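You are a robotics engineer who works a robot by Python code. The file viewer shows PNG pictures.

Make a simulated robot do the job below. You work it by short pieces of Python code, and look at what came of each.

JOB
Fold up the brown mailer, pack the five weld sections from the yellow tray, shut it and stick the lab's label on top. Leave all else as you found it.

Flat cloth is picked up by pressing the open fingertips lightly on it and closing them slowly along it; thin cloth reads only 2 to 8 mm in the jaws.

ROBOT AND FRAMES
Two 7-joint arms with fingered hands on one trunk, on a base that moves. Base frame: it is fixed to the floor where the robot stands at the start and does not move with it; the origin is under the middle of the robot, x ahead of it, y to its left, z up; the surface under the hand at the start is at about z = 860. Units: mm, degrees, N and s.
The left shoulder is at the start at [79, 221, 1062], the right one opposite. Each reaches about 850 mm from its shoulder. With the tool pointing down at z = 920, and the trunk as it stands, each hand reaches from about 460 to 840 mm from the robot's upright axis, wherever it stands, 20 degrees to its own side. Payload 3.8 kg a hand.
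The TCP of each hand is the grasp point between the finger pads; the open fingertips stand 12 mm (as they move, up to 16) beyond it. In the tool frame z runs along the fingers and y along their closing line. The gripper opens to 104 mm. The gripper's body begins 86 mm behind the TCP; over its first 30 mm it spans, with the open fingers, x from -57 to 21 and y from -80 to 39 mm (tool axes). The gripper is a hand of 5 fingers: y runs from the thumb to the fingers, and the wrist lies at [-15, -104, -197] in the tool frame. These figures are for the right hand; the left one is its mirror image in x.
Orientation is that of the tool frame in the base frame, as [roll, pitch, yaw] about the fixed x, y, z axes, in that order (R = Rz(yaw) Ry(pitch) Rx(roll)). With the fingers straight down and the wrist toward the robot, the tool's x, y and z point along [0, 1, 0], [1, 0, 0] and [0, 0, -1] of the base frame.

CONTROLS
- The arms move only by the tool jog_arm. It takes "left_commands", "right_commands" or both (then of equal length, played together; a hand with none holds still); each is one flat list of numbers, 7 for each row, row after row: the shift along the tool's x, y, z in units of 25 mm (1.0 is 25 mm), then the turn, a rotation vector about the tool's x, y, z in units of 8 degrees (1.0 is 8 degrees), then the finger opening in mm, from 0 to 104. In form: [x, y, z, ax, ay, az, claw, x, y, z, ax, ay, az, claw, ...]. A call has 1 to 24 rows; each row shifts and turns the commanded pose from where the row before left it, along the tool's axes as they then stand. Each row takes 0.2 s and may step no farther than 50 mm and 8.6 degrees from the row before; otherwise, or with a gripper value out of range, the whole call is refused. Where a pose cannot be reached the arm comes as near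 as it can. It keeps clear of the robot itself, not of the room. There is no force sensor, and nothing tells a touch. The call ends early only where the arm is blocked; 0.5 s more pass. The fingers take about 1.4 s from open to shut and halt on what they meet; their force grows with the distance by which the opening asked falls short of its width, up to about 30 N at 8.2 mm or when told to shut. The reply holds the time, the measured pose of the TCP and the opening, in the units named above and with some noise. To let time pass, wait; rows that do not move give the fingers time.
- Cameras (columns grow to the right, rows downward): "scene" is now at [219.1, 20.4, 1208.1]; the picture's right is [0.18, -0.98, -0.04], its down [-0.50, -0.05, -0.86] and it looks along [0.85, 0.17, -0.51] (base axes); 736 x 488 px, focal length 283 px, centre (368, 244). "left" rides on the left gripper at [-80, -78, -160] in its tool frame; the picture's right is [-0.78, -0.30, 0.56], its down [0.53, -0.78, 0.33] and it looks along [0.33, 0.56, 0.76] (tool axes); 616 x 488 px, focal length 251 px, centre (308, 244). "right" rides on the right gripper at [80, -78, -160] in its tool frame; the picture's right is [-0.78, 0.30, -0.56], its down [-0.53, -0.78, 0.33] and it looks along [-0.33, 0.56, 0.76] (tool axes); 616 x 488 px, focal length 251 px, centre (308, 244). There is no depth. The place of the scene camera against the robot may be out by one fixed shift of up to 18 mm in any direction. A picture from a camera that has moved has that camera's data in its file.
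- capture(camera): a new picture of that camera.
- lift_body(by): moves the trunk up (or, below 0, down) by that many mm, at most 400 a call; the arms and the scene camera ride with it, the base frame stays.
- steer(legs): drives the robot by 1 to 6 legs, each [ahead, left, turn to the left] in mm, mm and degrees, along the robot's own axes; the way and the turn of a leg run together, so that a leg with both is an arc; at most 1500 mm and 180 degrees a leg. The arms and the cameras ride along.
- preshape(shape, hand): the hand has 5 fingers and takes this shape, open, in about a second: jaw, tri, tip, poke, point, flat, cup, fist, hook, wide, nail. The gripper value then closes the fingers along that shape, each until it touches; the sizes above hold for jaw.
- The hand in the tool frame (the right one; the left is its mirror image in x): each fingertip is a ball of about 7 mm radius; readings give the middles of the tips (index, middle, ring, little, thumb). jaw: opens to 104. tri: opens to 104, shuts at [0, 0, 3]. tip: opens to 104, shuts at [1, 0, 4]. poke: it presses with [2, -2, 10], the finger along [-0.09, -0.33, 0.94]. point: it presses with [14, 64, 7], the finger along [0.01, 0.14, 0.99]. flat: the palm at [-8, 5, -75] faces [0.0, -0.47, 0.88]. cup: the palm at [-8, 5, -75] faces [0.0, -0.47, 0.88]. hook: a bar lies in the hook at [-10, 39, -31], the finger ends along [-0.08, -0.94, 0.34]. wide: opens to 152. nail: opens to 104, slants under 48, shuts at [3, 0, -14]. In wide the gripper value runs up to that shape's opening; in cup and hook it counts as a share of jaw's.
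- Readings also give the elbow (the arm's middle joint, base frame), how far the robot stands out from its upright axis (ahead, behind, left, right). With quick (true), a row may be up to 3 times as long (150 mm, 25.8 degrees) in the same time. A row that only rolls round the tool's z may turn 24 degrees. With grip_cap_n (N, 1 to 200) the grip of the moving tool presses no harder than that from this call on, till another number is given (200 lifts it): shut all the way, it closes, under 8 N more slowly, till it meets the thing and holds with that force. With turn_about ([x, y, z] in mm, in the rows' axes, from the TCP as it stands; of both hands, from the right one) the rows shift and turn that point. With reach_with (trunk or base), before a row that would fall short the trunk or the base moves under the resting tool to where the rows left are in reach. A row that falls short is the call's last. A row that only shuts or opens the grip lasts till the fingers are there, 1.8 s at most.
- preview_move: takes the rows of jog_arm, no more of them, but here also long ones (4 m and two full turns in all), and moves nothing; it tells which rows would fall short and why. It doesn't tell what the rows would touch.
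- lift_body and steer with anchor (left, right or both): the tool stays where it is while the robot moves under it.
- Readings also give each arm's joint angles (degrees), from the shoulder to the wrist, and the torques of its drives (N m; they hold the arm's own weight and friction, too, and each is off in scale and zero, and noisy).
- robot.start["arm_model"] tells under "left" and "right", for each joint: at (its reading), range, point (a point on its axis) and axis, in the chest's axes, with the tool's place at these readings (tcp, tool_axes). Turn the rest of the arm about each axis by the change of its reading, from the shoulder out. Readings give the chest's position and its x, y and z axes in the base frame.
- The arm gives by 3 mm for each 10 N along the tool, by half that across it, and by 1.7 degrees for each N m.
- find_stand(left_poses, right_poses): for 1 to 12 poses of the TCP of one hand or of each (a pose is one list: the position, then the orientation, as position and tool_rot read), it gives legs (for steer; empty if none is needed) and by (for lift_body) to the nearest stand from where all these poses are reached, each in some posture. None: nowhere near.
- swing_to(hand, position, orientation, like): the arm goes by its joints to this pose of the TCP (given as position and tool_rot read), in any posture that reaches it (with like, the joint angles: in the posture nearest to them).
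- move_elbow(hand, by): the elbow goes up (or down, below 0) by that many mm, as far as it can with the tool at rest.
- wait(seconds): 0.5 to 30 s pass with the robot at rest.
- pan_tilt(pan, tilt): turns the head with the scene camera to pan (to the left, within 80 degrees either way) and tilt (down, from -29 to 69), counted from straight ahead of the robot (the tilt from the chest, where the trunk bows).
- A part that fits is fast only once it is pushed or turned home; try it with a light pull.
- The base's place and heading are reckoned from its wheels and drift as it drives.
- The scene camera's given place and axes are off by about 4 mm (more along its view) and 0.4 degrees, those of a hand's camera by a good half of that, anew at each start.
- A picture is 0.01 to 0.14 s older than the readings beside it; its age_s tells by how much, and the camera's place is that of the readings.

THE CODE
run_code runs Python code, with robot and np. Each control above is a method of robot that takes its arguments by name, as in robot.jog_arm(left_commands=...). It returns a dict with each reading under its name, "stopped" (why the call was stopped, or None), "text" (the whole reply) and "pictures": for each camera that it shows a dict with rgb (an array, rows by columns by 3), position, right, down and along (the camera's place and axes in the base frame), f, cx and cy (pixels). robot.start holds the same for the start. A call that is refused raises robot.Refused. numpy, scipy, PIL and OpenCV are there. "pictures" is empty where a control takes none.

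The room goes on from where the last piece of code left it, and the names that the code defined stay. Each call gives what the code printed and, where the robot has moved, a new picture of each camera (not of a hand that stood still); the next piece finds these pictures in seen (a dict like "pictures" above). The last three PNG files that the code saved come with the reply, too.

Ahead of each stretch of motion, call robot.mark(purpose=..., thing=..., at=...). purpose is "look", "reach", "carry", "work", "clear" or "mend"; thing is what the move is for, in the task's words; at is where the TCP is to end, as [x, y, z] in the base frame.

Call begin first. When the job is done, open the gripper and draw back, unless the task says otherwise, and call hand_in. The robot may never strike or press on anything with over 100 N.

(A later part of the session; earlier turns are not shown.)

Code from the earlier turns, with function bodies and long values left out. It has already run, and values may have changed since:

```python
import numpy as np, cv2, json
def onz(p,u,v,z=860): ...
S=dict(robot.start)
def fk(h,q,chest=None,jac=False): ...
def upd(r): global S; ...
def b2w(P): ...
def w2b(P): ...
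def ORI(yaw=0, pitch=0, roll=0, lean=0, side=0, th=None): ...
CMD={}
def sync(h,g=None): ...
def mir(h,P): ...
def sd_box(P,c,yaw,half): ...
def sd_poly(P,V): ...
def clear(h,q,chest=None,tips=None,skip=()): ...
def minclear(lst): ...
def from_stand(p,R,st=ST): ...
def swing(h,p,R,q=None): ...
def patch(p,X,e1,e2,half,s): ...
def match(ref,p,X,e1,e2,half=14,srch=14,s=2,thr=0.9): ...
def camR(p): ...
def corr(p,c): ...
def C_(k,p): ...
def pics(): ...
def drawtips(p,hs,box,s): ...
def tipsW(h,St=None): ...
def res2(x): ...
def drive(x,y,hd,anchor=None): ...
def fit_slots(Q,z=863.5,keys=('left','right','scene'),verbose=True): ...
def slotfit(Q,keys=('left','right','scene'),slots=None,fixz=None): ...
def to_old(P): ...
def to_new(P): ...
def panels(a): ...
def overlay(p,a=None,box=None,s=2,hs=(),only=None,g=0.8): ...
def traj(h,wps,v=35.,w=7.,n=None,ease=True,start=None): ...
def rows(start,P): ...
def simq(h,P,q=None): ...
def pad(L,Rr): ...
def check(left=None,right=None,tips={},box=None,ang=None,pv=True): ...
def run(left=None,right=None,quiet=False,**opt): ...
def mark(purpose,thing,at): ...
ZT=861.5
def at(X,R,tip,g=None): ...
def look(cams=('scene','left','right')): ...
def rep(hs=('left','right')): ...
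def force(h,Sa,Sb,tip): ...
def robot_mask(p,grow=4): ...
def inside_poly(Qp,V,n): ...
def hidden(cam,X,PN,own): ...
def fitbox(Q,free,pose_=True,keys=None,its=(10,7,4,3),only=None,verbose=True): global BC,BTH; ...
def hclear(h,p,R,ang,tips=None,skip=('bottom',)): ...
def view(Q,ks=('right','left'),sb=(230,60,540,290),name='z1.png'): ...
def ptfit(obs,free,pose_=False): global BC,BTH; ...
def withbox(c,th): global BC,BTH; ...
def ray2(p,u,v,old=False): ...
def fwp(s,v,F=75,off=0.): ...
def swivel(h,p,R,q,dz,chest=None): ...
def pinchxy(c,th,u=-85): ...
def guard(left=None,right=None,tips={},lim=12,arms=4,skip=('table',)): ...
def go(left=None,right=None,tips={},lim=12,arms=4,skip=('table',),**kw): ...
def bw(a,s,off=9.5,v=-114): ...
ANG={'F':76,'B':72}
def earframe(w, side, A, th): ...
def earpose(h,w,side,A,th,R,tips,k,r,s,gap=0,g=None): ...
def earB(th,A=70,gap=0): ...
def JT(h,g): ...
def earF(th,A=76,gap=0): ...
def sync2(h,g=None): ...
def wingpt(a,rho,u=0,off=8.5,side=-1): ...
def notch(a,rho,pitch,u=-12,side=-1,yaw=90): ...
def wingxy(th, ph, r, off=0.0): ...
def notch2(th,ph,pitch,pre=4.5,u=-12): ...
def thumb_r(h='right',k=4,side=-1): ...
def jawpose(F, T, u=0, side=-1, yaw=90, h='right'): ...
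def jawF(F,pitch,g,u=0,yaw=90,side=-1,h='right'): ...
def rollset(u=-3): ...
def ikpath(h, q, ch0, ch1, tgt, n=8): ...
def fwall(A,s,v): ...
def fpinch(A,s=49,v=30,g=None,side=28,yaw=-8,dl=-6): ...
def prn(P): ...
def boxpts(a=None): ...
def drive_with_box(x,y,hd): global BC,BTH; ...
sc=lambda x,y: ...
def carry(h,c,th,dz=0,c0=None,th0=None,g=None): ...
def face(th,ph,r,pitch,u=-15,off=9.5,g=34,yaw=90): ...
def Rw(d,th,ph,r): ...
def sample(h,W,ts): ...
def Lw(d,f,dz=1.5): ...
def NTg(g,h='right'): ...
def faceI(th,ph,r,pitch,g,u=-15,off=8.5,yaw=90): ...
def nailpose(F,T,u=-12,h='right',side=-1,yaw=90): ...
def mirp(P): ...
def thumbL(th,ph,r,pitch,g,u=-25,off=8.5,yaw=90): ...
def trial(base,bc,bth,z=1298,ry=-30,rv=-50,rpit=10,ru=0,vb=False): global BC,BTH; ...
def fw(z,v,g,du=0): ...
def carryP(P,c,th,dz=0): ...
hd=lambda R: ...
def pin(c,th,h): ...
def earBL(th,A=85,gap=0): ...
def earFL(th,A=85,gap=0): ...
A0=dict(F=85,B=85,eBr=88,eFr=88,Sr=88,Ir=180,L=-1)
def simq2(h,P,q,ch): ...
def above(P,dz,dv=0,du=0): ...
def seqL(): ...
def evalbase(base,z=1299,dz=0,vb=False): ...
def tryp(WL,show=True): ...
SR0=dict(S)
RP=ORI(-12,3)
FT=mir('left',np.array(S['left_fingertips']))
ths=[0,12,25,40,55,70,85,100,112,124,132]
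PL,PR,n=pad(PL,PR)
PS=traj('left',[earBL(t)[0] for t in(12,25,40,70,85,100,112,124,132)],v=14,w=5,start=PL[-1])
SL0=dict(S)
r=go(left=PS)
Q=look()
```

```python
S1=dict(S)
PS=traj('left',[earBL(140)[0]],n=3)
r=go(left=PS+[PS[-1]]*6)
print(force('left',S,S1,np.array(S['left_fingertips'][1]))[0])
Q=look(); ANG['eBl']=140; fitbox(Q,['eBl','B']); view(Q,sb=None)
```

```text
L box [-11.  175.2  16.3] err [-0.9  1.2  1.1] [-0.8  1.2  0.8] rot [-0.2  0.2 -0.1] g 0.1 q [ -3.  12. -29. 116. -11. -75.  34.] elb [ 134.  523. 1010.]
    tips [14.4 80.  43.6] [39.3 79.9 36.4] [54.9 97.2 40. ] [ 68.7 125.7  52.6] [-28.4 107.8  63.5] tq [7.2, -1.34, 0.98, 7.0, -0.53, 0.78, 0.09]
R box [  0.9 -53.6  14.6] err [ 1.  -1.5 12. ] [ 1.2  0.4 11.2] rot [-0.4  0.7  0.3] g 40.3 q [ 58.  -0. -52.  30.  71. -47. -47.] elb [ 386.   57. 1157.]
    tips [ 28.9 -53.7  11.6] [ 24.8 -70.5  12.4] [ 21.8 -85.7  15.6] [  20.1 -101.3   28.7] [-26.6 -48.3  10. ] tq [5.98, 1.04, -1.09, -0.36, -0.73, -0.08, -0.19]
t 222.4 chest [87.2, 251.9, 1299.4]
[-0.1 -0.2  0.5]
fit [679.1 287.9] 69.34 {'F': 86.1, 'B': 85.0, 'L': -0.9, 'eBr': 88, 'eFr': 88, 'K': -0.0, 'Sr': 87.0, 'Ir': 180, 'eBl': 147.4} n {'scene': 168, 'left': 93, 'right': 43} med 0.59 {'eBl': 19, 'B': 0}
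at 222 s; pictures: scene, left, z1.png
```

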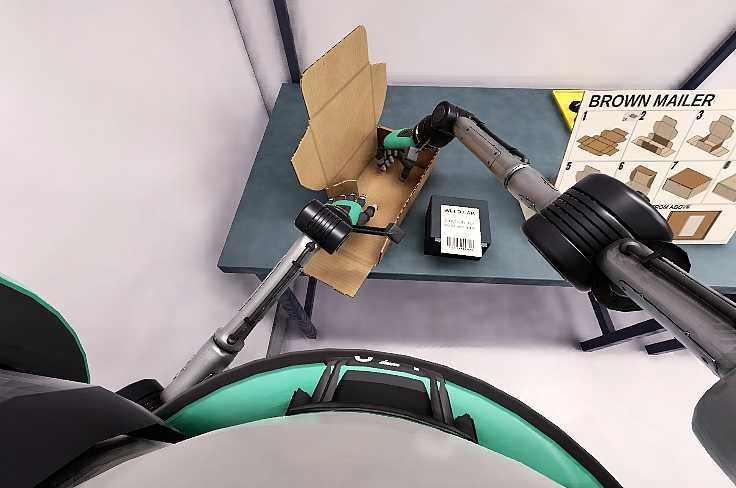

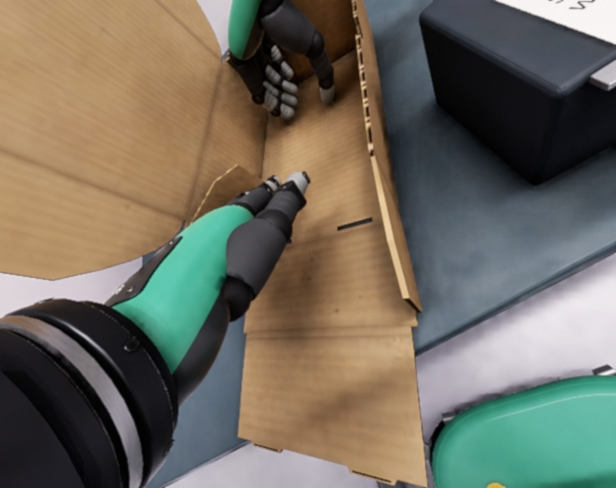

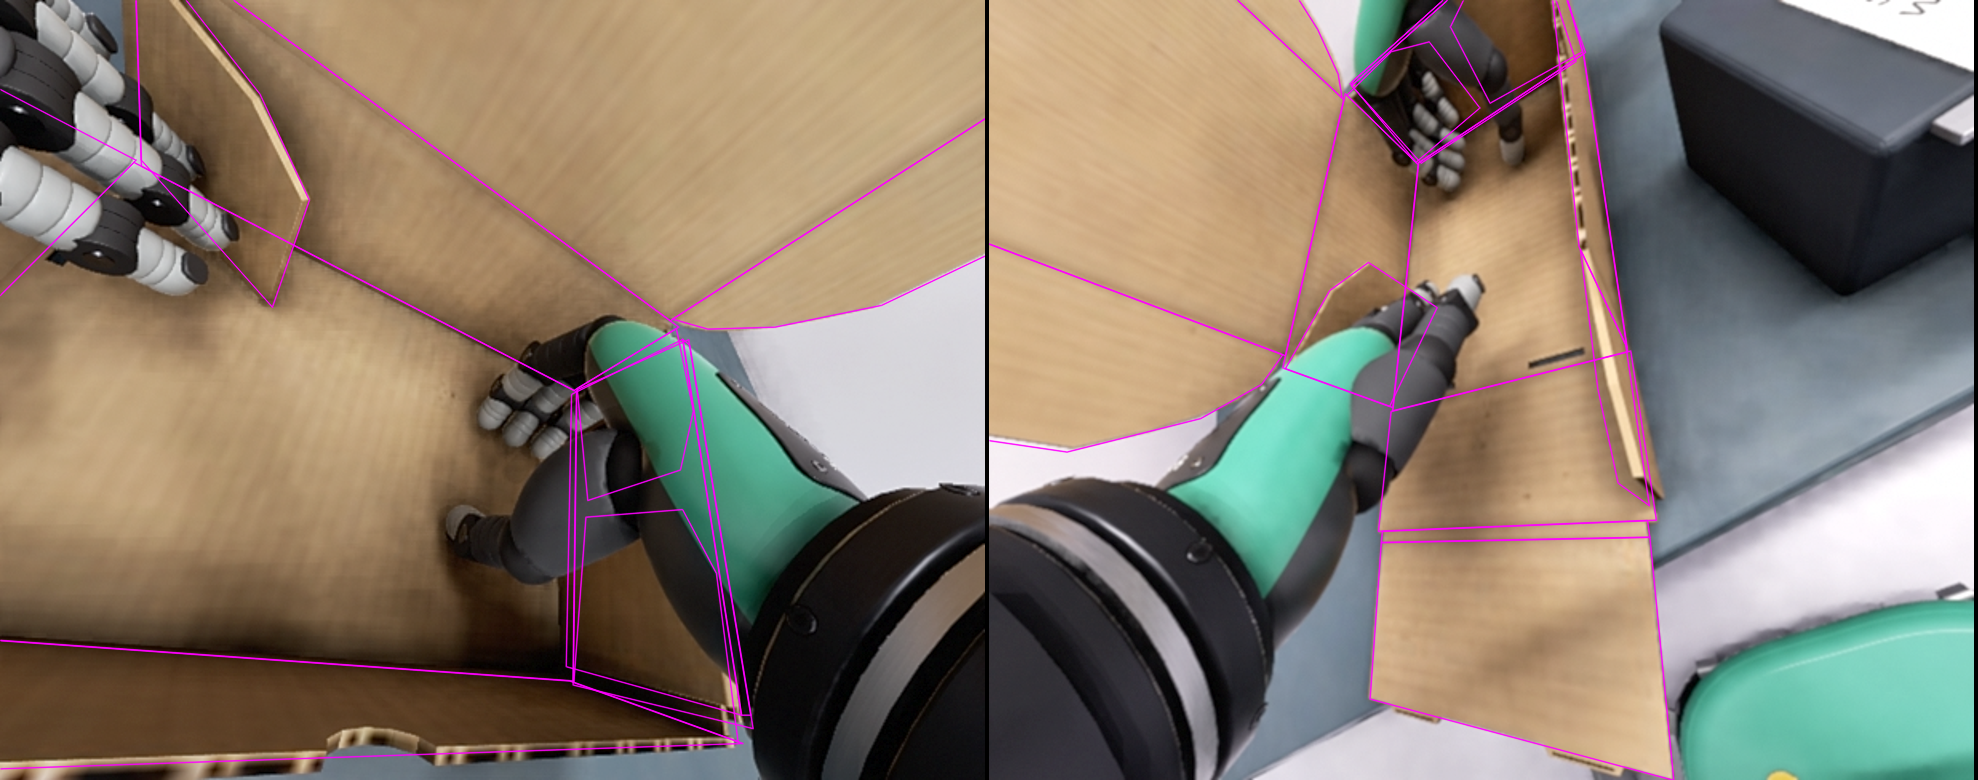

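```python
def earBL(th,A=85,gap=0):
    R=ORI(np.interp(th,[0,60,135,152],[66,74,68,58]),np.interp(th,[0,75,135],[-12,-6,0]),lean=np.interp(th,[0,55],[-12,0]))
    k=0 if th<55 else 1
    P,i=earpose('right','B',-1,A,th,R,FT,k,np.interp(th,[0,50,75,135,152],[56,62,52,57,60]),np.interp(th,[0,50,135],[36,30,27]),gap)
    return mirp(P),i
def earFL(th,A=85,gap=0):
    R=ORI(np.interp(th,[0,50,100,135,152],[92,92,104,116,124]),np.interp(th,[0,135],[-4,-8]),lean=np.interp(th,[0,135],[8,12]))
    P,i=earpose('right','F',-1,A,th,R,FT,1,np.interp(th,[0,50,90,135,152],[56,56,52,57,60]),np.interp(th,[0,50,135],[30,28,27]),gap)
    return mirp(P),i
LT=mir('left',FT)
for th in(140,145,149,152):
    P,i=earBL(th); print(th,w2b(P[0]).round(),i,hclear('left',P[0],P[1],{**A0,'eBl':th+7},LT,skip=()))
for th in(0,25,50,70,90,110,125,140,149):
    P,i=earFL(th); print(th,w2b(P[0]).round(),i,hclear('left',P[0],P[1],{**A0,'eBl':86,'eFl':th},LT,skip=()))
```

```text
140 [-15. 171.  15.] ('f1', 58, 27) {'bottom': (24, 'f2'), 'B': (13, 'f3'), 'eBl': (8, 'f2')}
145 [-17. 163.  15.] ('f1', 59, 27) {'bottom': (23, 'f2'), 'B': (12, 'f3'), 'eBl': (7, 'f2')}
149 [-18. 158.  15.] ('f1', 59, 27) {'bottom': (23, 'f2'), 'B': (11, 'f3'), 'eBl': (6, 'f2')}
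152 [-18. 153.  15.] ('f1', 60, 27) {'bottom': (23, 'f2'), 'B': (10, 'f3'), 'eBl': (6, 'f2')}
0 [-118.  281.   18.] ('f2', 68, 32) {'eFl': (2, 'f2')}
25 [-85. 286.  21.] ('f2', 76, 31) {'eFl': (2, 'f2'), 'Sl': (22, 'f1')}
50 [-51. 268.  25.] ('f1', 56, 28) {'eFl': (-1, 'f2'), 'Sl': (24, 'f1')}
70 [-32. 252.  28.] ('f1', 54, 28) {'eFl': (2, 'f1'), 'Sl': (25, 'f1')}
90 [-19. 234.  31.] ('f1', 52, 28) {'eFl': (2, 'f1'), 'eBl': (11, 'f2'), 'Sl': (25, 'f1')}
110 [ -7. 213.  34.] ('f1', 54, 27) {'bottom': (25, 'f1'), 'eFl': (2, 'f1'), 'eBl': (-5, 'f3')}
125 [ -1. 196.  36.] ('f1', 56, 27) {'bottom': (24, 'f1'), 'eFl': (2, 'f1'), 'eBl': (3, 'f3')}
140 [  2. 179.  38.] ('f1', 58, 27) {'bottom': (24, 'f1'), 'F': (22, 'f0'), 'eFl': (1, 'f1'), 'eBl': (17, 'f2')}
149 [  3. 168.  39.] ('f0', 35, 31) {'bottom': (23, 'f1'), 'F': (18, 'f0'), 'eFl': (1, 'f0')}
at 222 s; pictures: none, as the robot has not moved
```

```python
PS=traj('left',[earBL(151)[0]],n=3)
F0=earFL(0,gap=12)[0]
WL=[above(earBL(100)[0],2,6),above(earFL(50)[0],4,32),above(F0,4,26),earFL(0,gap=5)[0]]
PL=traj('left',[(a,b,104.) for a,b,c in WL],v=24,w=6,start=PS[-1])
ANG['eBl']=86
check(left=PS+PL,box=True,ang=lambda i:{**A0,'eBl':160 if i<6 else 88})
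```

```text
left 16 rows; ikerr 0.0 margin [ 48.  29.  98.   7. 141.  35. 131.] q end [-14.  17. -47. 129. -20. -80.  23.] elbow [  73.  537. 1018.]
    {'table': (25, 'f1', 15), 'printer': (44, 'f0', 15), 'label': (56, 'f0', 15), 'card': (293, 'f0', 15), 'wall': (47, 'upper', 10)}
    arms apart (88, 'cam', 'fore', 2)
    box left {'B': (8, 'f3', 2), 'eBl': (0, 'f1', 6), 'eFl': (3, 'f3', 15)}
    preview: every row is in reach | left fingertips at the last pose, as now bent (base frame): [[457.0, 220.0, 898.0], [475.0, 238.0, 893.0], [474.0, 261.0, 901.0], [463.0, 288.0, 917.0], [408.0, 206.0, 917.0]]
at 222 s; pictures: scene
```

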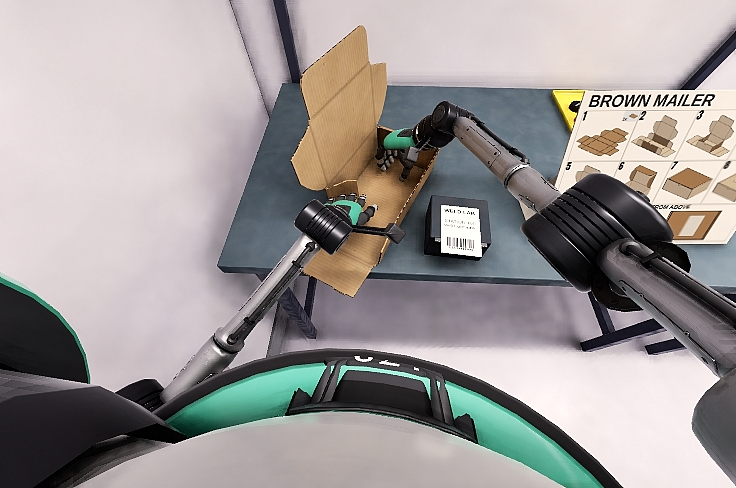

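```python
mark('work','fold in the left back ear',PS[-1][0])
r=go(left=PS+[PS[-1]]*8,quiet=True)
Q=look(); ANG['eBl']=157; fitbox(Q,['eBl'])
mark('reach','left front ear',PL[-1][0])
r=go(left=PL)
Q=look(); ANG['eBl']=84; fitbox(Q,['eBl','F','B']); view(Q,sb=None)
```

```text
fit [678.5 287.8] 69.56 {'F': 86.1, 'B': 85.0, 'L': -0.9, 'eBr': 88, 'eFr': 88, 'K': -0.0, 'Sr': 87.0, 'Ir': 180, 'eBl': 157.2} n {'scene': 175, 'left': 69, 'right': 49} med 0.44 {'eBl': 21}
L box [-123.5  282.2   18. ] err [-1.9  0.9  0.1] [-1.7  1.4  0.1] rot [ 0.  -0.1 -0.1] g 0.1 q [ -8.  22. -52. 129. -18. -82.  29.] elb [ 102.  558. 1016.]
    tips [-142.3  183.3   35.7] [-118.2  174.9   31.7] [-96.9 182.2  38.9] [-76.3 202.   56.1] [-173.1  224.7   54.3] tq [4.25, -2.48, 0.48, 7.04, -0.42, 0.7, 0.03]
R box [  0.2 -53.6  14.4] err [ 0.9 -1.7 11.9] [ 0.   0.  10.9] rot [-0.1  0.6  0.1] g 40.5 q [ 58.   0. -52.  31.  70. -48. -47.] elb [ 387.   51. 1154.]
    tips [ 28.1 -53.9  11.4] [ 24.  -70.7  12.1] [ 20.9 -85.9  15.2] [  19.  -101.5   28.2] [-27.3 -48.1   9.8] tq [6.17, 0.8, -0.94, -0.64, -0.71, -0.01, -0.25]
t 228.3 chest [86.6, 251.9, 1298.0]
fit [679.6 288. ] 69.43 {'F': 85.7, 'B': 85.1, 'L': -0.9, 'eBr': 88, 'eFr': 88, 'K': -0.0, 'Sr': 87.0, 'Ir': 180, 'eBl': 812.1} n {'scene': 182, 'left': 65, 'right': 32} med 0.41 {'eBl': 2, 'F': 43, 'B': 0}
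at 228 s; pictures: scene, left, z1.png
```

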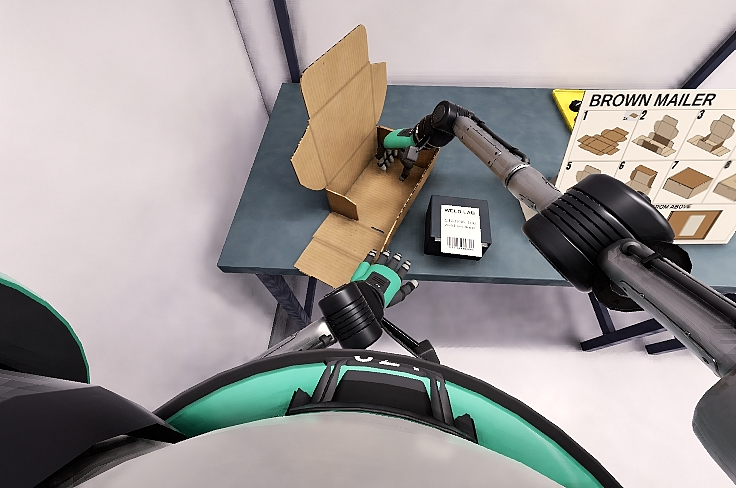

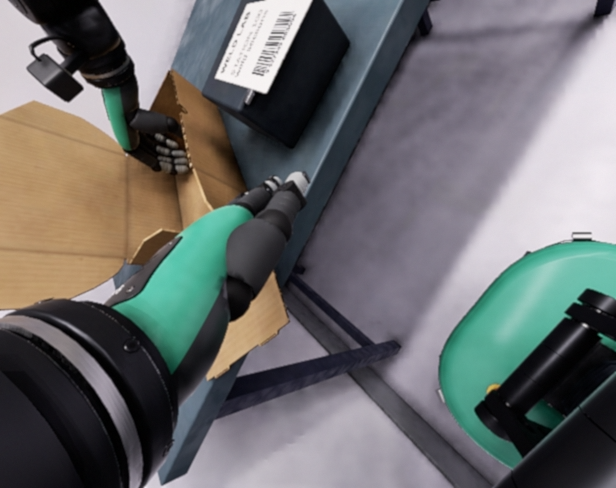

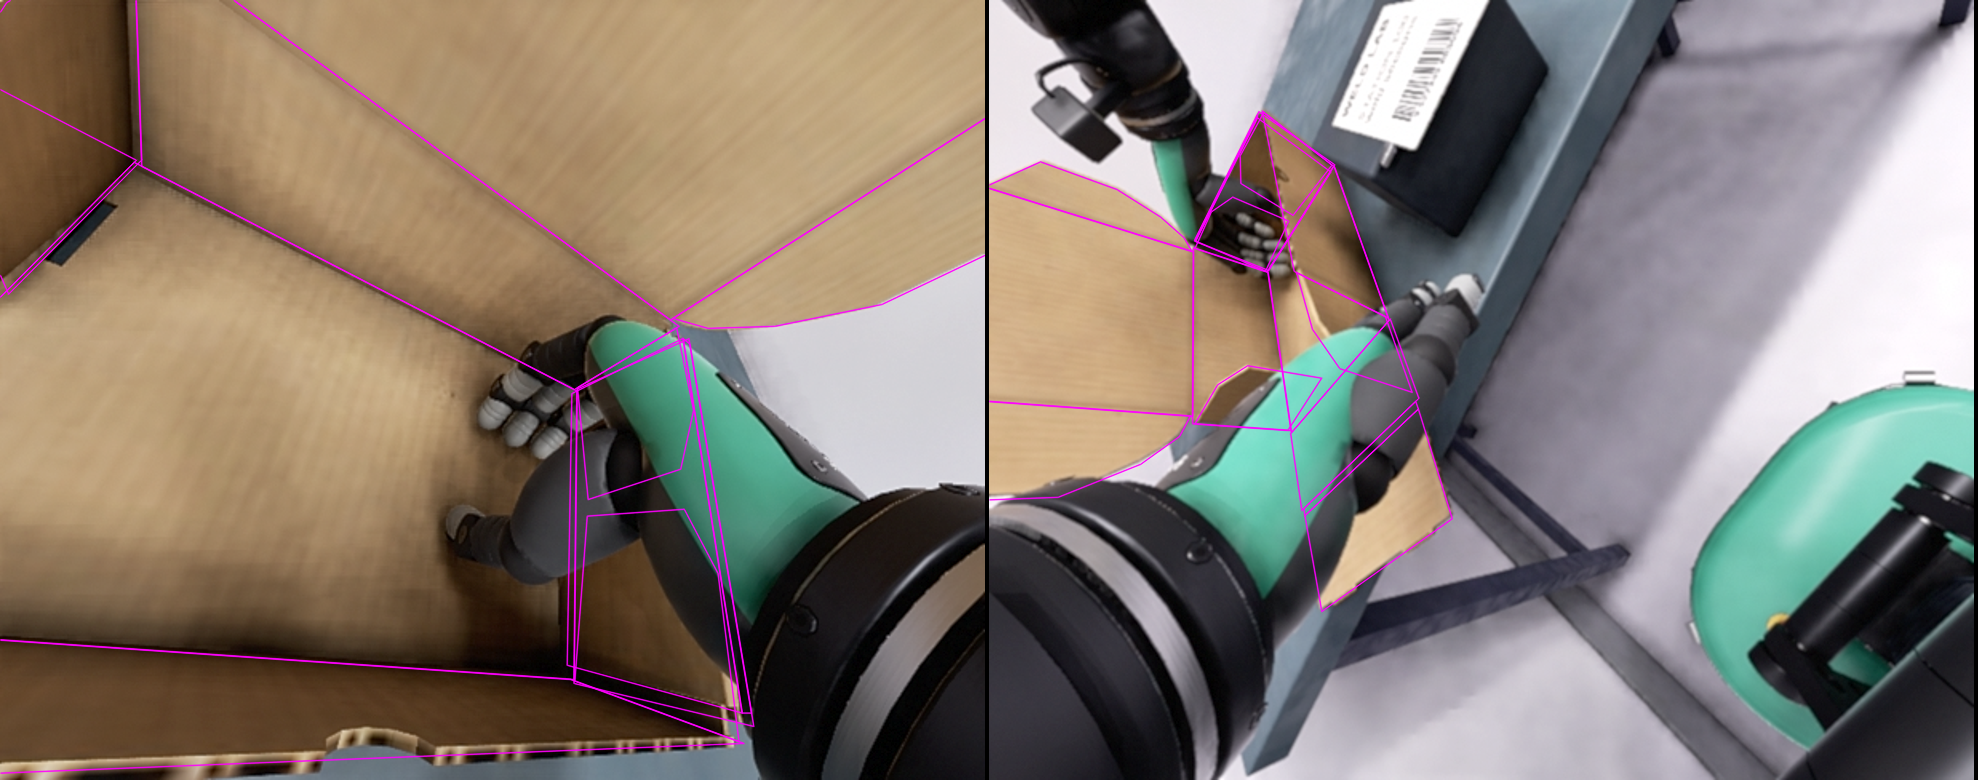

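```python
ANG['eBl']=92
PS=traj('left',[earFL(t)[0] for t in(12,25,50,70,90,110,125,137,146)],v=15,w=5)
PS=[(a,b,104.) for a,b,c in PS]
mark('work','fold in the left front ear',PS[-1][0])
r=go(left=PS+[PS[-1]]*5)
Q=look(); ANG['eFl']=150; fitbox(Q,['eFl','F']); view(Q)
```

```text
L box [  2.2 171.1  40.5] err [ 0.2 -0.4  0.4] [-0.9 -0.5  2.5] rot [-0.3  0.1  0.1] g 96.0 q [ 19.  29. -39. 112.  28. -81.  -9.] elb [ 233.  596. 1052.]
    tips [-58.5  93.8  38.6] [-43.9  73.6  35.5] [-23.4  68.2  45.9] [ 2.8 74.1 67.2] [-72.  139.5  64.5] tq [10.05, -0.49, 3.48, 6.46, 0.05, 0.84, 0.1]
R box [ -0.  -53.5  15.7] err [ 1.  -1.8 11.9] [ 0.5 -1.5 13.5] rot [-0.3  0.7  0.2] g 40.8 q [ 58.  -0. -52.  30.  71. -47. -47.] elb [ 386.   57. 1156.]
    tips [ 28.  -53.7  12.7] [ 23.8 -70.5  13.5] [ 20.8 -85.7  16.6] [  19.  -101.2   29.7] [-27.5 -48.1  11.1] tq [5.71, 0.83, -1.19, -0.26, -0.63, -0.13, -0.16]
t 232.1 chest [87.7, 251.3, 1300.6]
fit [677.1 287.7] 69.47 {'F': 84.7, 'B': 85.1, 'L': -0.9, 'eBr': 88, 'eFr': 88, 'K': -0.0, 'Sr': 87.0, 'Ir': 180, 'eBl': 92, 'eFl': 153.9} n {'scene': 180, 'left': 138, 'right': 31} med 0.69 {'eFl': 25, 'F': 53}
at 232 s; pictures: scene, left, z1.png, z2.png
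```

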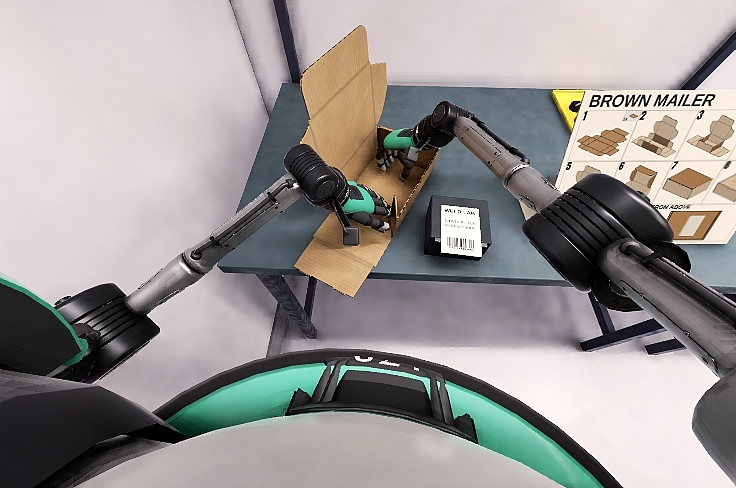

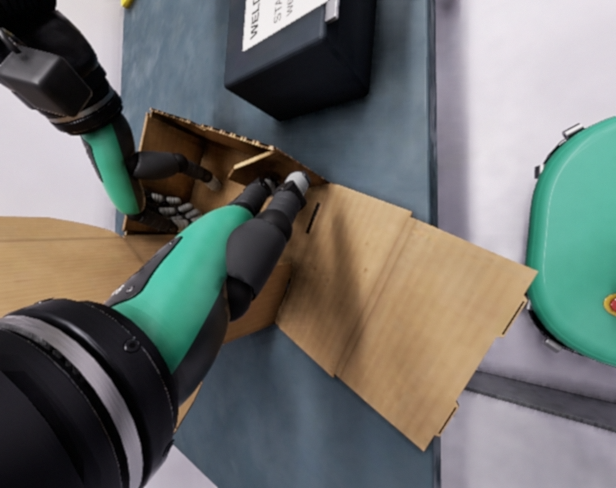

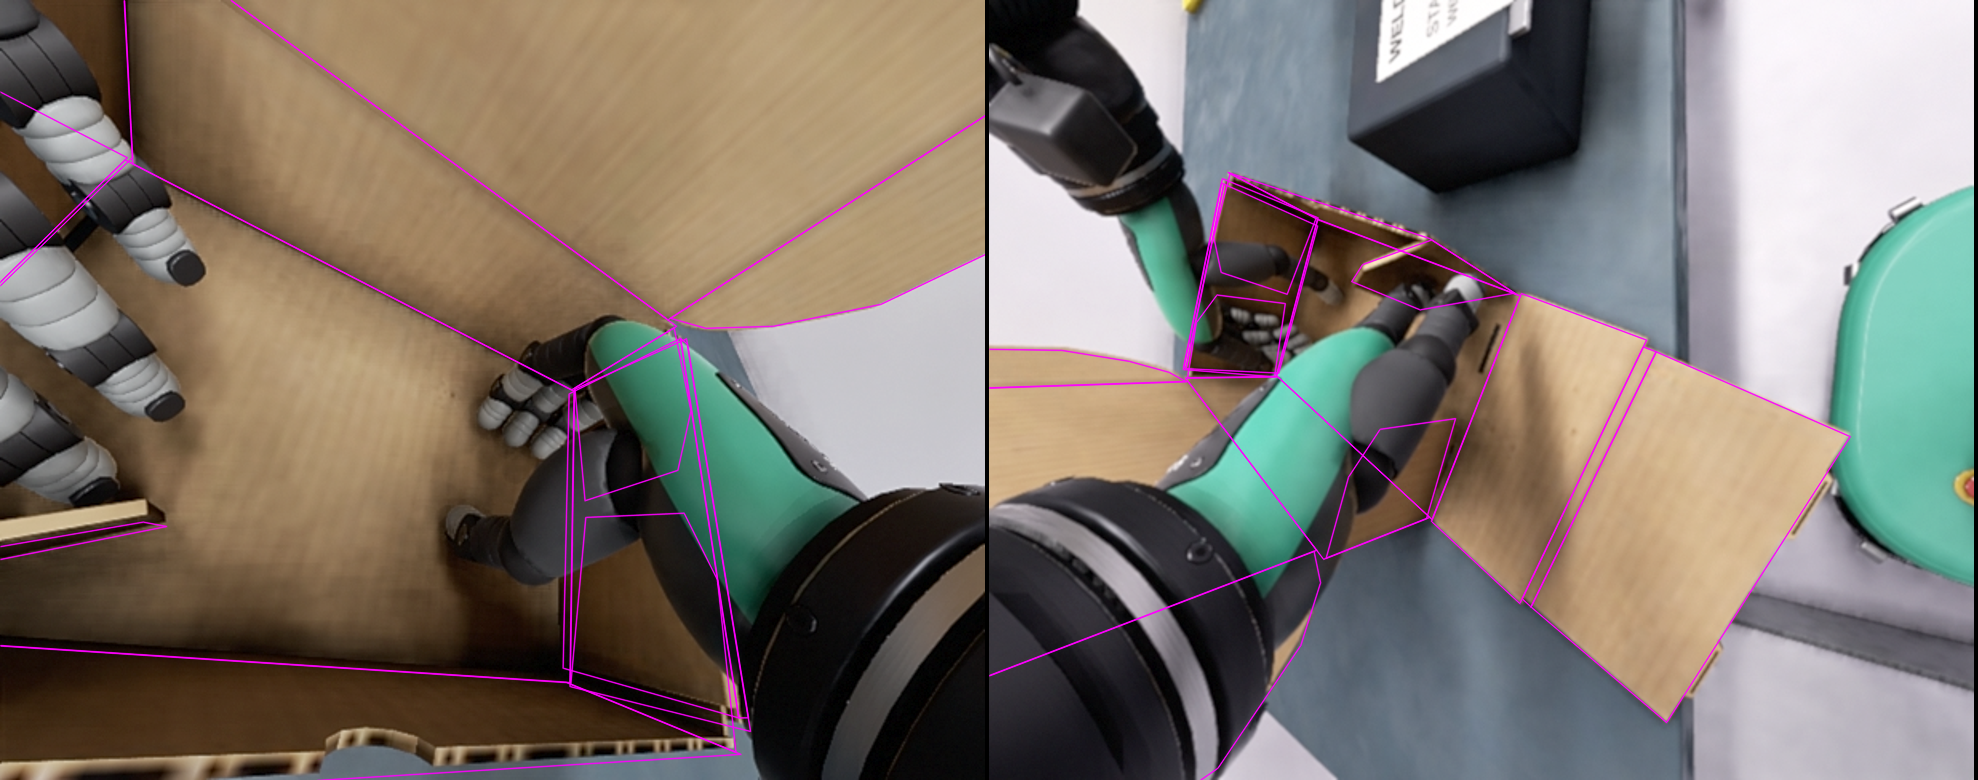

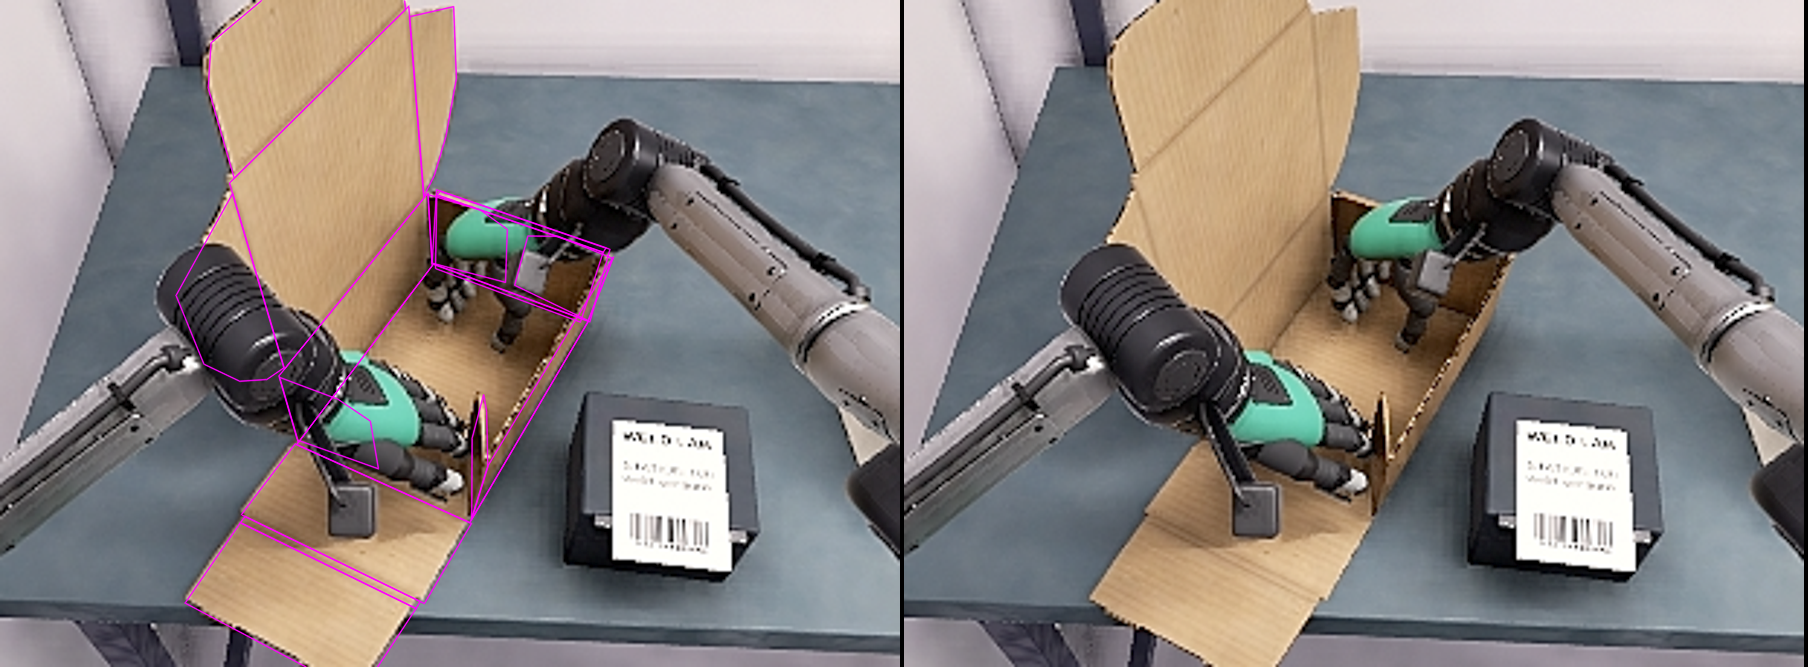

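```python
BC=np.array([678.3,287.8]); BTH=69.47
p=Q['left']
for uv in [(430,225),(433,440),(430,100)]: print('edge',w2b(onz(p,*uv,ZT)))
UW=-36
hov=(b2w((UW,292,62)),ORI(-88,18),104.)
WL=[earFL(125)[0],above(earFL(88)[0],2,4),hov]
PL=traj('left',[(a,b,104.) for a,b,c in WL],v=20,w=6)
check(left=PL,box=True,ang=lambda i:{**A0,'eBl':92,'eFl':160 if i<3 else 90})
def wingpath():
    W=[thumbL(0,0,100,33,66,UW,-4),thumbL(0,0,92,35,66,UW,22),thumbL(0,0,53,35,66,UW,22)]
    return W
RAISE=[(4,3,53,35,66,14),(15,11,53,35,66,10),(30,23,52,34,66,8.5),(45,36,49,33,66,8.5),(60,50,46,32,66,8.5),(75,65,43,30,66,8.5),(87,80,40,27,60,8.5)]
WS=wingpath()+[thumbL(a,b,r,pt,g,UW+6*min(1,a/60),off) for a,b,r,pt,g,off in RAISE]
q=simq('left',PL)[-1][0]; cur=hov
for P,a in zip(WS,[(0,0)]*3+[r[:2] for r in RAISE]):
    sq=simq('left',traj('left',[P],start=cur),q); q=sq[-1][0]; cur=P; tp=JT('left',P[2]); cl=clear('left',q,tips=tp)
    print(a,P[0].round(),q.round(),sq[-1][3][3].round(),'wall',cl['wall'][0],'tab',cl['table'],hclear('left',P[0],P[1],{**A0,'eBl':92,'eFl':90,'Sl':a[0],'Il':a[1]},tp))
print(robot.preview_move(left_commands=rows(CMD['left'],[PL[-1]]+WS))['text'][:300])
```

```text
edge [-77.8 218.7   0. ]
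edge [ 61.8 287.    0. ]
edge [-163.6  178.     0. ]
left 10 rows; ikerr 0.0 margin [ 31.  52. 108.   1. 138.  34. 130.] q end [-35.  42. -26. 143. -21. -45.  42.] elbow [  16.  657. 1101.]
    {'table': (28, 'f1', 0), 'printer': (67, 'f0', 0), 'label': (91, 'f0', 0), 'card': (319, 'f0', 0), 'wall': (-22, 'upper', 8)}
    arms apart (96, 'palm', 'cam', 0)
    box left {'eFl': (0, 'f1', 3), 'eBl': (-1, 'f3', 2)}
    preview: every row is in reach | left fingertips at the last pose, as now bent (base frame): [[466.0, 319.0, 976.0], [485.0, 336.0, 975.0], [483.0, 360.0, 977.0], [467.0, 389.0, 982.0], [415.0, 305.0, 986.0]]
(0, 0) [409. 350. 891.] [-43.  28. -19. 129. -45. -14.  53.] [ -38.  598. 1093.] wall 32 tab (42, 'f1') {'Il': (16, 'thumb')}
(0, 0) [415. 348. 866.] [-43.  20. -17. 123. -51.  -5.  54.] [ -46.  562. 1081.] wall 68 tab (19, 'f0') {'Il': (16, 'f0')}
(0, 0) [452. 334. 866.] [-33.  23. -23. 119. -47. -12.  55.] [  -3.  576. 1059.] wall 57 tab (16, 'thumb') {'Sl': (16, 'f0'), 'spl': (17, 'f0'), 'Il': (-7, 'thumb')}
(4, 3) [451. 335. 887.] [-33.  27. -24. 124. -44. -16.  54.] [   2.  594. 1064.] wall 40 tab (16, 'thumb') {'Il': (-7, 'thumb')}
(15, 11) [456. 334. 925.] [-30.  33. -26. 130. -38. -24.  52.] [  20.  621. 1071.] wall 14 tab (36, 'thumb') {'Il': (-9, 'thumb')}
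(30, 23) [479. 327. 968.] [-20.  38. -30. 135. -26. -35.  48.] [  64.  641. 1068.] wall -2 tab (75, 'thumb') {'Il': (-3, 'thumb')}
(45, 36) [514. 316. 996.] [ -8.  37. -34. 135. -16. -43.  43.] [ 114.  637. 1057.] wall 6 tab (104, 'thumb') {'Il': (1, 'thumb')}
(60, 50) [ 554.  302. 1007.] [  3.  34. -36. 129.  -9. -48.  39.] [ 160.  620. 1049.] wall 26 tab (116, 'thumb') {'Il': (2, 'thumb')}
(75, 65) [ 594.  287. 1002.] [ 12.  29. -39. 120.  -4. -49.  36.] [ 199.  598. 1045.] wall 51 tab (112, 'thumb') {'Il': (1, 'thumb')}
(87, 80) [618. 278. 983.] [ 17.  26. -40. 113.  -1. -49.  35.] [ 223.  583. 1045.] wall 68 tab (96, 'thumb') {'Il': (2, 'thumb')}
every row is in reach
left fingertips at the last pose, as now bent (base frame): [[682.0, 241.0, 1048.0], [701.0, 257.0, 1048.0], [700.0, 281.0, 1049.0], [685.0, 311.0, 1050.0], [629.0, 229.0, 1051.0]]
at 232 s; pictures: scene
```

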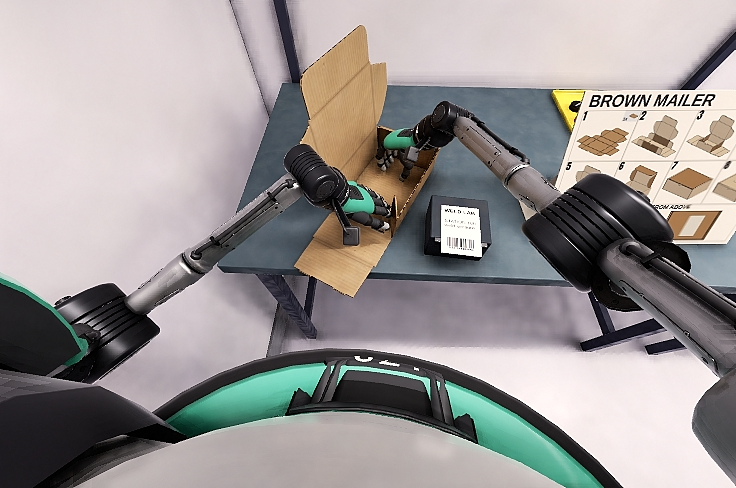

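```python
YW=80
hov=(b2w((UW,270,52)),ORI(-86,18),104.)
WL=[earFL(125)[0],above(earFL(88)[0],2,4),hov]
PL=traj('left',[(a,b,104.) for a,b,c in WL],v=20,w=6)
RAISE=[(4,3,53,40,66,23),(15,11,53,40,66,16),(30,23,52,38,66,10),(45,36,49,35,66,8.5),(60,50,46,33,66,8.5),(75,65,43,30,66,8.5),(87,80,40,27,60,8.5)]
def mkW():
    return [thumbL(0,0,100,36,66,UW,0,YW),thumbL(0,0,94,40,66,UW,28,YW),thumbL(0,0,54,40,66,UW,28,YW)]+[thumbL(a,b,r,pt,g,UW+8*min(1,a/75),off,YW+10*min(1,a/87)**2) for a,b,r,pt,g,off in RAISE]
WS=mkW()
for dz in(-25,-35):
  q=swivel('left',*CMD['left'][:2],np.array(S['left_joint angles']),dz); print('start',q.round(),fk('left',q)[2][3].round())
  sq=simq('left',PL,q); q=sq[-1][0]; cur=hov; print(q.round(),min(clear('left',s[0])['wall'][0] for s in sq))
  for P,a in zip(WS,[(0,0)]*3+[r[:2] for r in RAISE]):
    sq=simq('left',traj('left',[P],start=cur),q); q=sq[-1][0]; cur=P; tp=JT('left',P[2]); cl=clear('left',q,tips=tp)
    print(a,P[0].round(),q.round(),sq[-1][3][3].round(),'wall',cl['wall'][0],'tab',cl['table'],hclear('left',P[0],P[1],{**A0,'eBl':92,'eFl':90,'Sl':a[0],'Il':a[1]},tp))
```

```text
start [ 12.  19. -30. 111.  21. -85. -19.] [ 206.  555. 1030.]
[-37.  23. -21. 139. -14. -42.  21.] 52
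(0, 0) [409. 356. 889.] [-52.   2. -13. 127. -38.  -2.  29.] [ -87.  475. 1100.] wall 151 tab (42, 'f1') {'Il': (16, 'thumb')}
(0, 0) [413. 354. 863.] [-50.  -5.  -9. 119. -40.  10.  28.] [ -80.  442. 1095.] wall 171 tab (18, 'f1') {'Il': (16, 'f0')}
(0, 0) [450. 340. 863.] [-42.  -4. -11. 116. -40.   4.  28.] [ -52.  444. 1069.] wall 171 tab (17, 'thumb') {'Sl': (16, 'f0'), 'spl': (16, 'f1'), 'Il': (-9, 'thumb')}
(4, 3) [449. 341. 881.] [-44.  -2. -13. 119. -40.   1.  29.] [ -57.  453. 1072.] wall 171 tab (17, 'thumb') {'Il': (-7, 'thumb')}
(15, 11) [453. 341. 923.] [-44.   3. -16. 128. -39.  -8.  30.] [ -58.  480. 1073.] wall 148 tab (33, 'thumb') {'Il': (-3, 'thumb')}
(30, 23) [477. 333. 969.] [-35.  12. -21. 134. -32. -25.  29.] [ -20.  523. 1051.] wall 109 tab (75, 'thumb') {'Il': (0, 'thumb')}
(45, 36) [514. 320. 997.] [-21.  16. -25. 134. -21. -39.  26.] [  45.  539. 1026.] wall 98 tab (104, 'thumb') {'Il': (1, 'thumb')}
(60, 50) [ 555.  306. 1008.] [ -9.  15. -26. 129. -13. -46.  22.] [ 105.  537. 1015.] wall 105 tab (116, 'thumb') {'Il': (2, 'thumb')}
(75, 65) [ 595.  291. 1002.] [  2.  14. -28. 121.  -5. -49.  20.] [ 157.  532. 1014.] wall 113 tab (112, 'thumb') {'Il': (1, 'thumb')}
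(87, 80) [619. 280. 983.] [  8.  14. -29. 113.   0. -49.  17.] [ 188.  530. 1019.] wall 118 tab (96, 'thumb') {'Il': (2, 'thumb')}
start [  9.  13. -25. 111.  16. -87. -25.] [ 192.  526. 1019.]
[-40.  15. -18. 139.  -9. -41.  10.] 90
(0, 0) [409. 356. 889.] [-52.   1. -13. 127. -23.  -2.  14.] [ -88.  472. 1100.] wall 155 tab (42, 'f1') {'Il': (16, 'thumb')}
(0, 0) [413. 354. 863.] [-49.  -2. -10. 119. -24.   8.  13.] [ -80.  456. 1092.] wall 171 tab (18, 'f1') {'Il': (16, 'f0')}
(0, 0) [450. 340. 863.] [-42.  -3. -12. 116. -24.   4.  13.] [ -51.  450. 1068.] wall 171 tab (17, 'thumb') {'Sl': (16, 'f0'), 'spl': (16, 'f1'), 'Il': (-9, 'thumb')}
(4, 3) [449. 341. 881.] [-43.  -2. -13. 119. -24.   1.  14.] [ -57.  455. 1072.] wall 171 tab (17, 'thumb') {'Il': (-7, 'thumb')}
(15, 11) [453. 341. 923.] [-44.   1. -15. 128. -24.  -6.  14.] [ -61.  469. 1075.] wall 160 tab (33, 'thumb') {'Il': (-3, 'thumb')}
(30, 23) [477. 333. 969.] [-38.   5. -19. 134. -21. -22.  14.] [ -33.  488. 1055.] wall 143 tab (75, 'thumb') {'Il': (0, 'thumb')}
(45, 36) [514. 320. 997.] [-25.   7. -21. 134. -16. -37.  12.] [  24.  495. 1026.] wall 140 tab (104, 'thumb') {'Il': (1, 'thumb')}
(60, 50) [ 555.  306. 1008.] [-13.   6. -22. 129. -10. -45.  10.] [  83.  492. 1011.] wall 147 tab (116, 'thumb') {'Il': (2, 'thumb')}
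(75, 65) [ 595.  291. 1002.] [ -2.   6. -22. 121.  -4. -49.   8.] [ 137.  490. 1007.] wall 154 tab (112, 'thumb') {'Il': (1, 'thumb')}
(87, 80) [619. 280. 983.] [  4.   6. -23. 113.   1. -49.   6.] [ 169.  490. 1010.] wall 156 tab (96, 'thumb') {'Il': (2, 'thumb')}
at 232 s; pictures: none, as the robot has not moved
```

```python
mark('reach','left wing of the mailer',WS[2][0])
r=upd(robot.move_elbow(hand='left',by=-19)); print(r['stopped'],S['left_elbow'],S['left_joint angles'])
check(left=PL,pv=True)
r=go(left=PL,lim=20)
r=upd(robot.preshape(shape='jaw',hand='left')); sync2('left',104.)
Q=look(); ANG['eFl']=89; fitbox(Q,['F','B']); view(Q)
```

```text
None [221.0, 579.2, 1035.9] [15.5, 24.6, -34.5, 111.9, 24.7, -83.3, -13.3]
left 11 rows; ikerr 0.0 margin [ 33.  48. 113.   5. 141.  32. 140.] q end [-33.  31. -25. 139. -18. -45.  32.] elbow [   3.  611. 1071.]
    {'table': (28, 'f1', 0), 'printer': (65, 'f0', 0), 'label': (89, 'f0', 0), 'card': (317, 'f0', 0), 'wall': (20, 'upper', 8)}
    arms apart (94, 'palm', 'cam', 0)
    preview: every row is in reach | left fingertips at the last pose, as now bent (base frame): [[489.0, 313.0, 968.0], [506.0, 332.0, 965.0], [504.0, 356.0, 967.0], [486.0, 384.0, 972.0], [437.0, 298.0, 976.0]]
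L box [-36.4 271.   53.1] err [0.3 1.2 1.2] [-1.1  0.7  1. ] rot [-0.1 -0.1 -0.3] g 0.0 q [-34.  30. -24. 139. -17. -44.  30.] elb [   1.  610. 1074.]
    tips [-43.1 186.4 106.6] [-19.6 177.3 104.1] [  1.6 187.5 106.5] [ 22.6 214.1 111.3] [-75.5 229.6 115.1] tq [1.95, 1.11, 0.69, 8.18, -0.27, 0.81, 0.03]
R box [  0.3 -54.5  14.8] err [ 0.8 -1.8 11.9] [-0.  -1.2 11.8] rot [-0.4  0.6  0.1] g 40.6 q [ 58.  -0. -52.  30.  71. -47. -47.] elb [ 386.   56. 1153.]
    tips [ 28.2 -54.8  11.9] [ 24.1 -71.6  12.7] [ 21.  -86.7  15.8] [  19.1 -102.3   28.9] [-27.2 -49.   10.2] tq [5.61, 1.0, -1.16, 0.09, -0.63, -0.21, -0.07]
t 235.6 chest [87.7, 250.8, 1299.4]
fit [679.9 287.7] 69.46 {'F': 86.0, 'B': 85.0, 'L': -0.9, 'eBr': 88, 'eFr': 88, 'K': -0.0, 'Sr': 87.0, 'Ir': 180, 'eBl': 92, 'eFl': 89} n {'scene': 175, 'left': 162, 'right': 32} med 0.47 {'F': 53, 'B': 0}
at 237 s; pictures: scene, left, z1.png, z2.png
```

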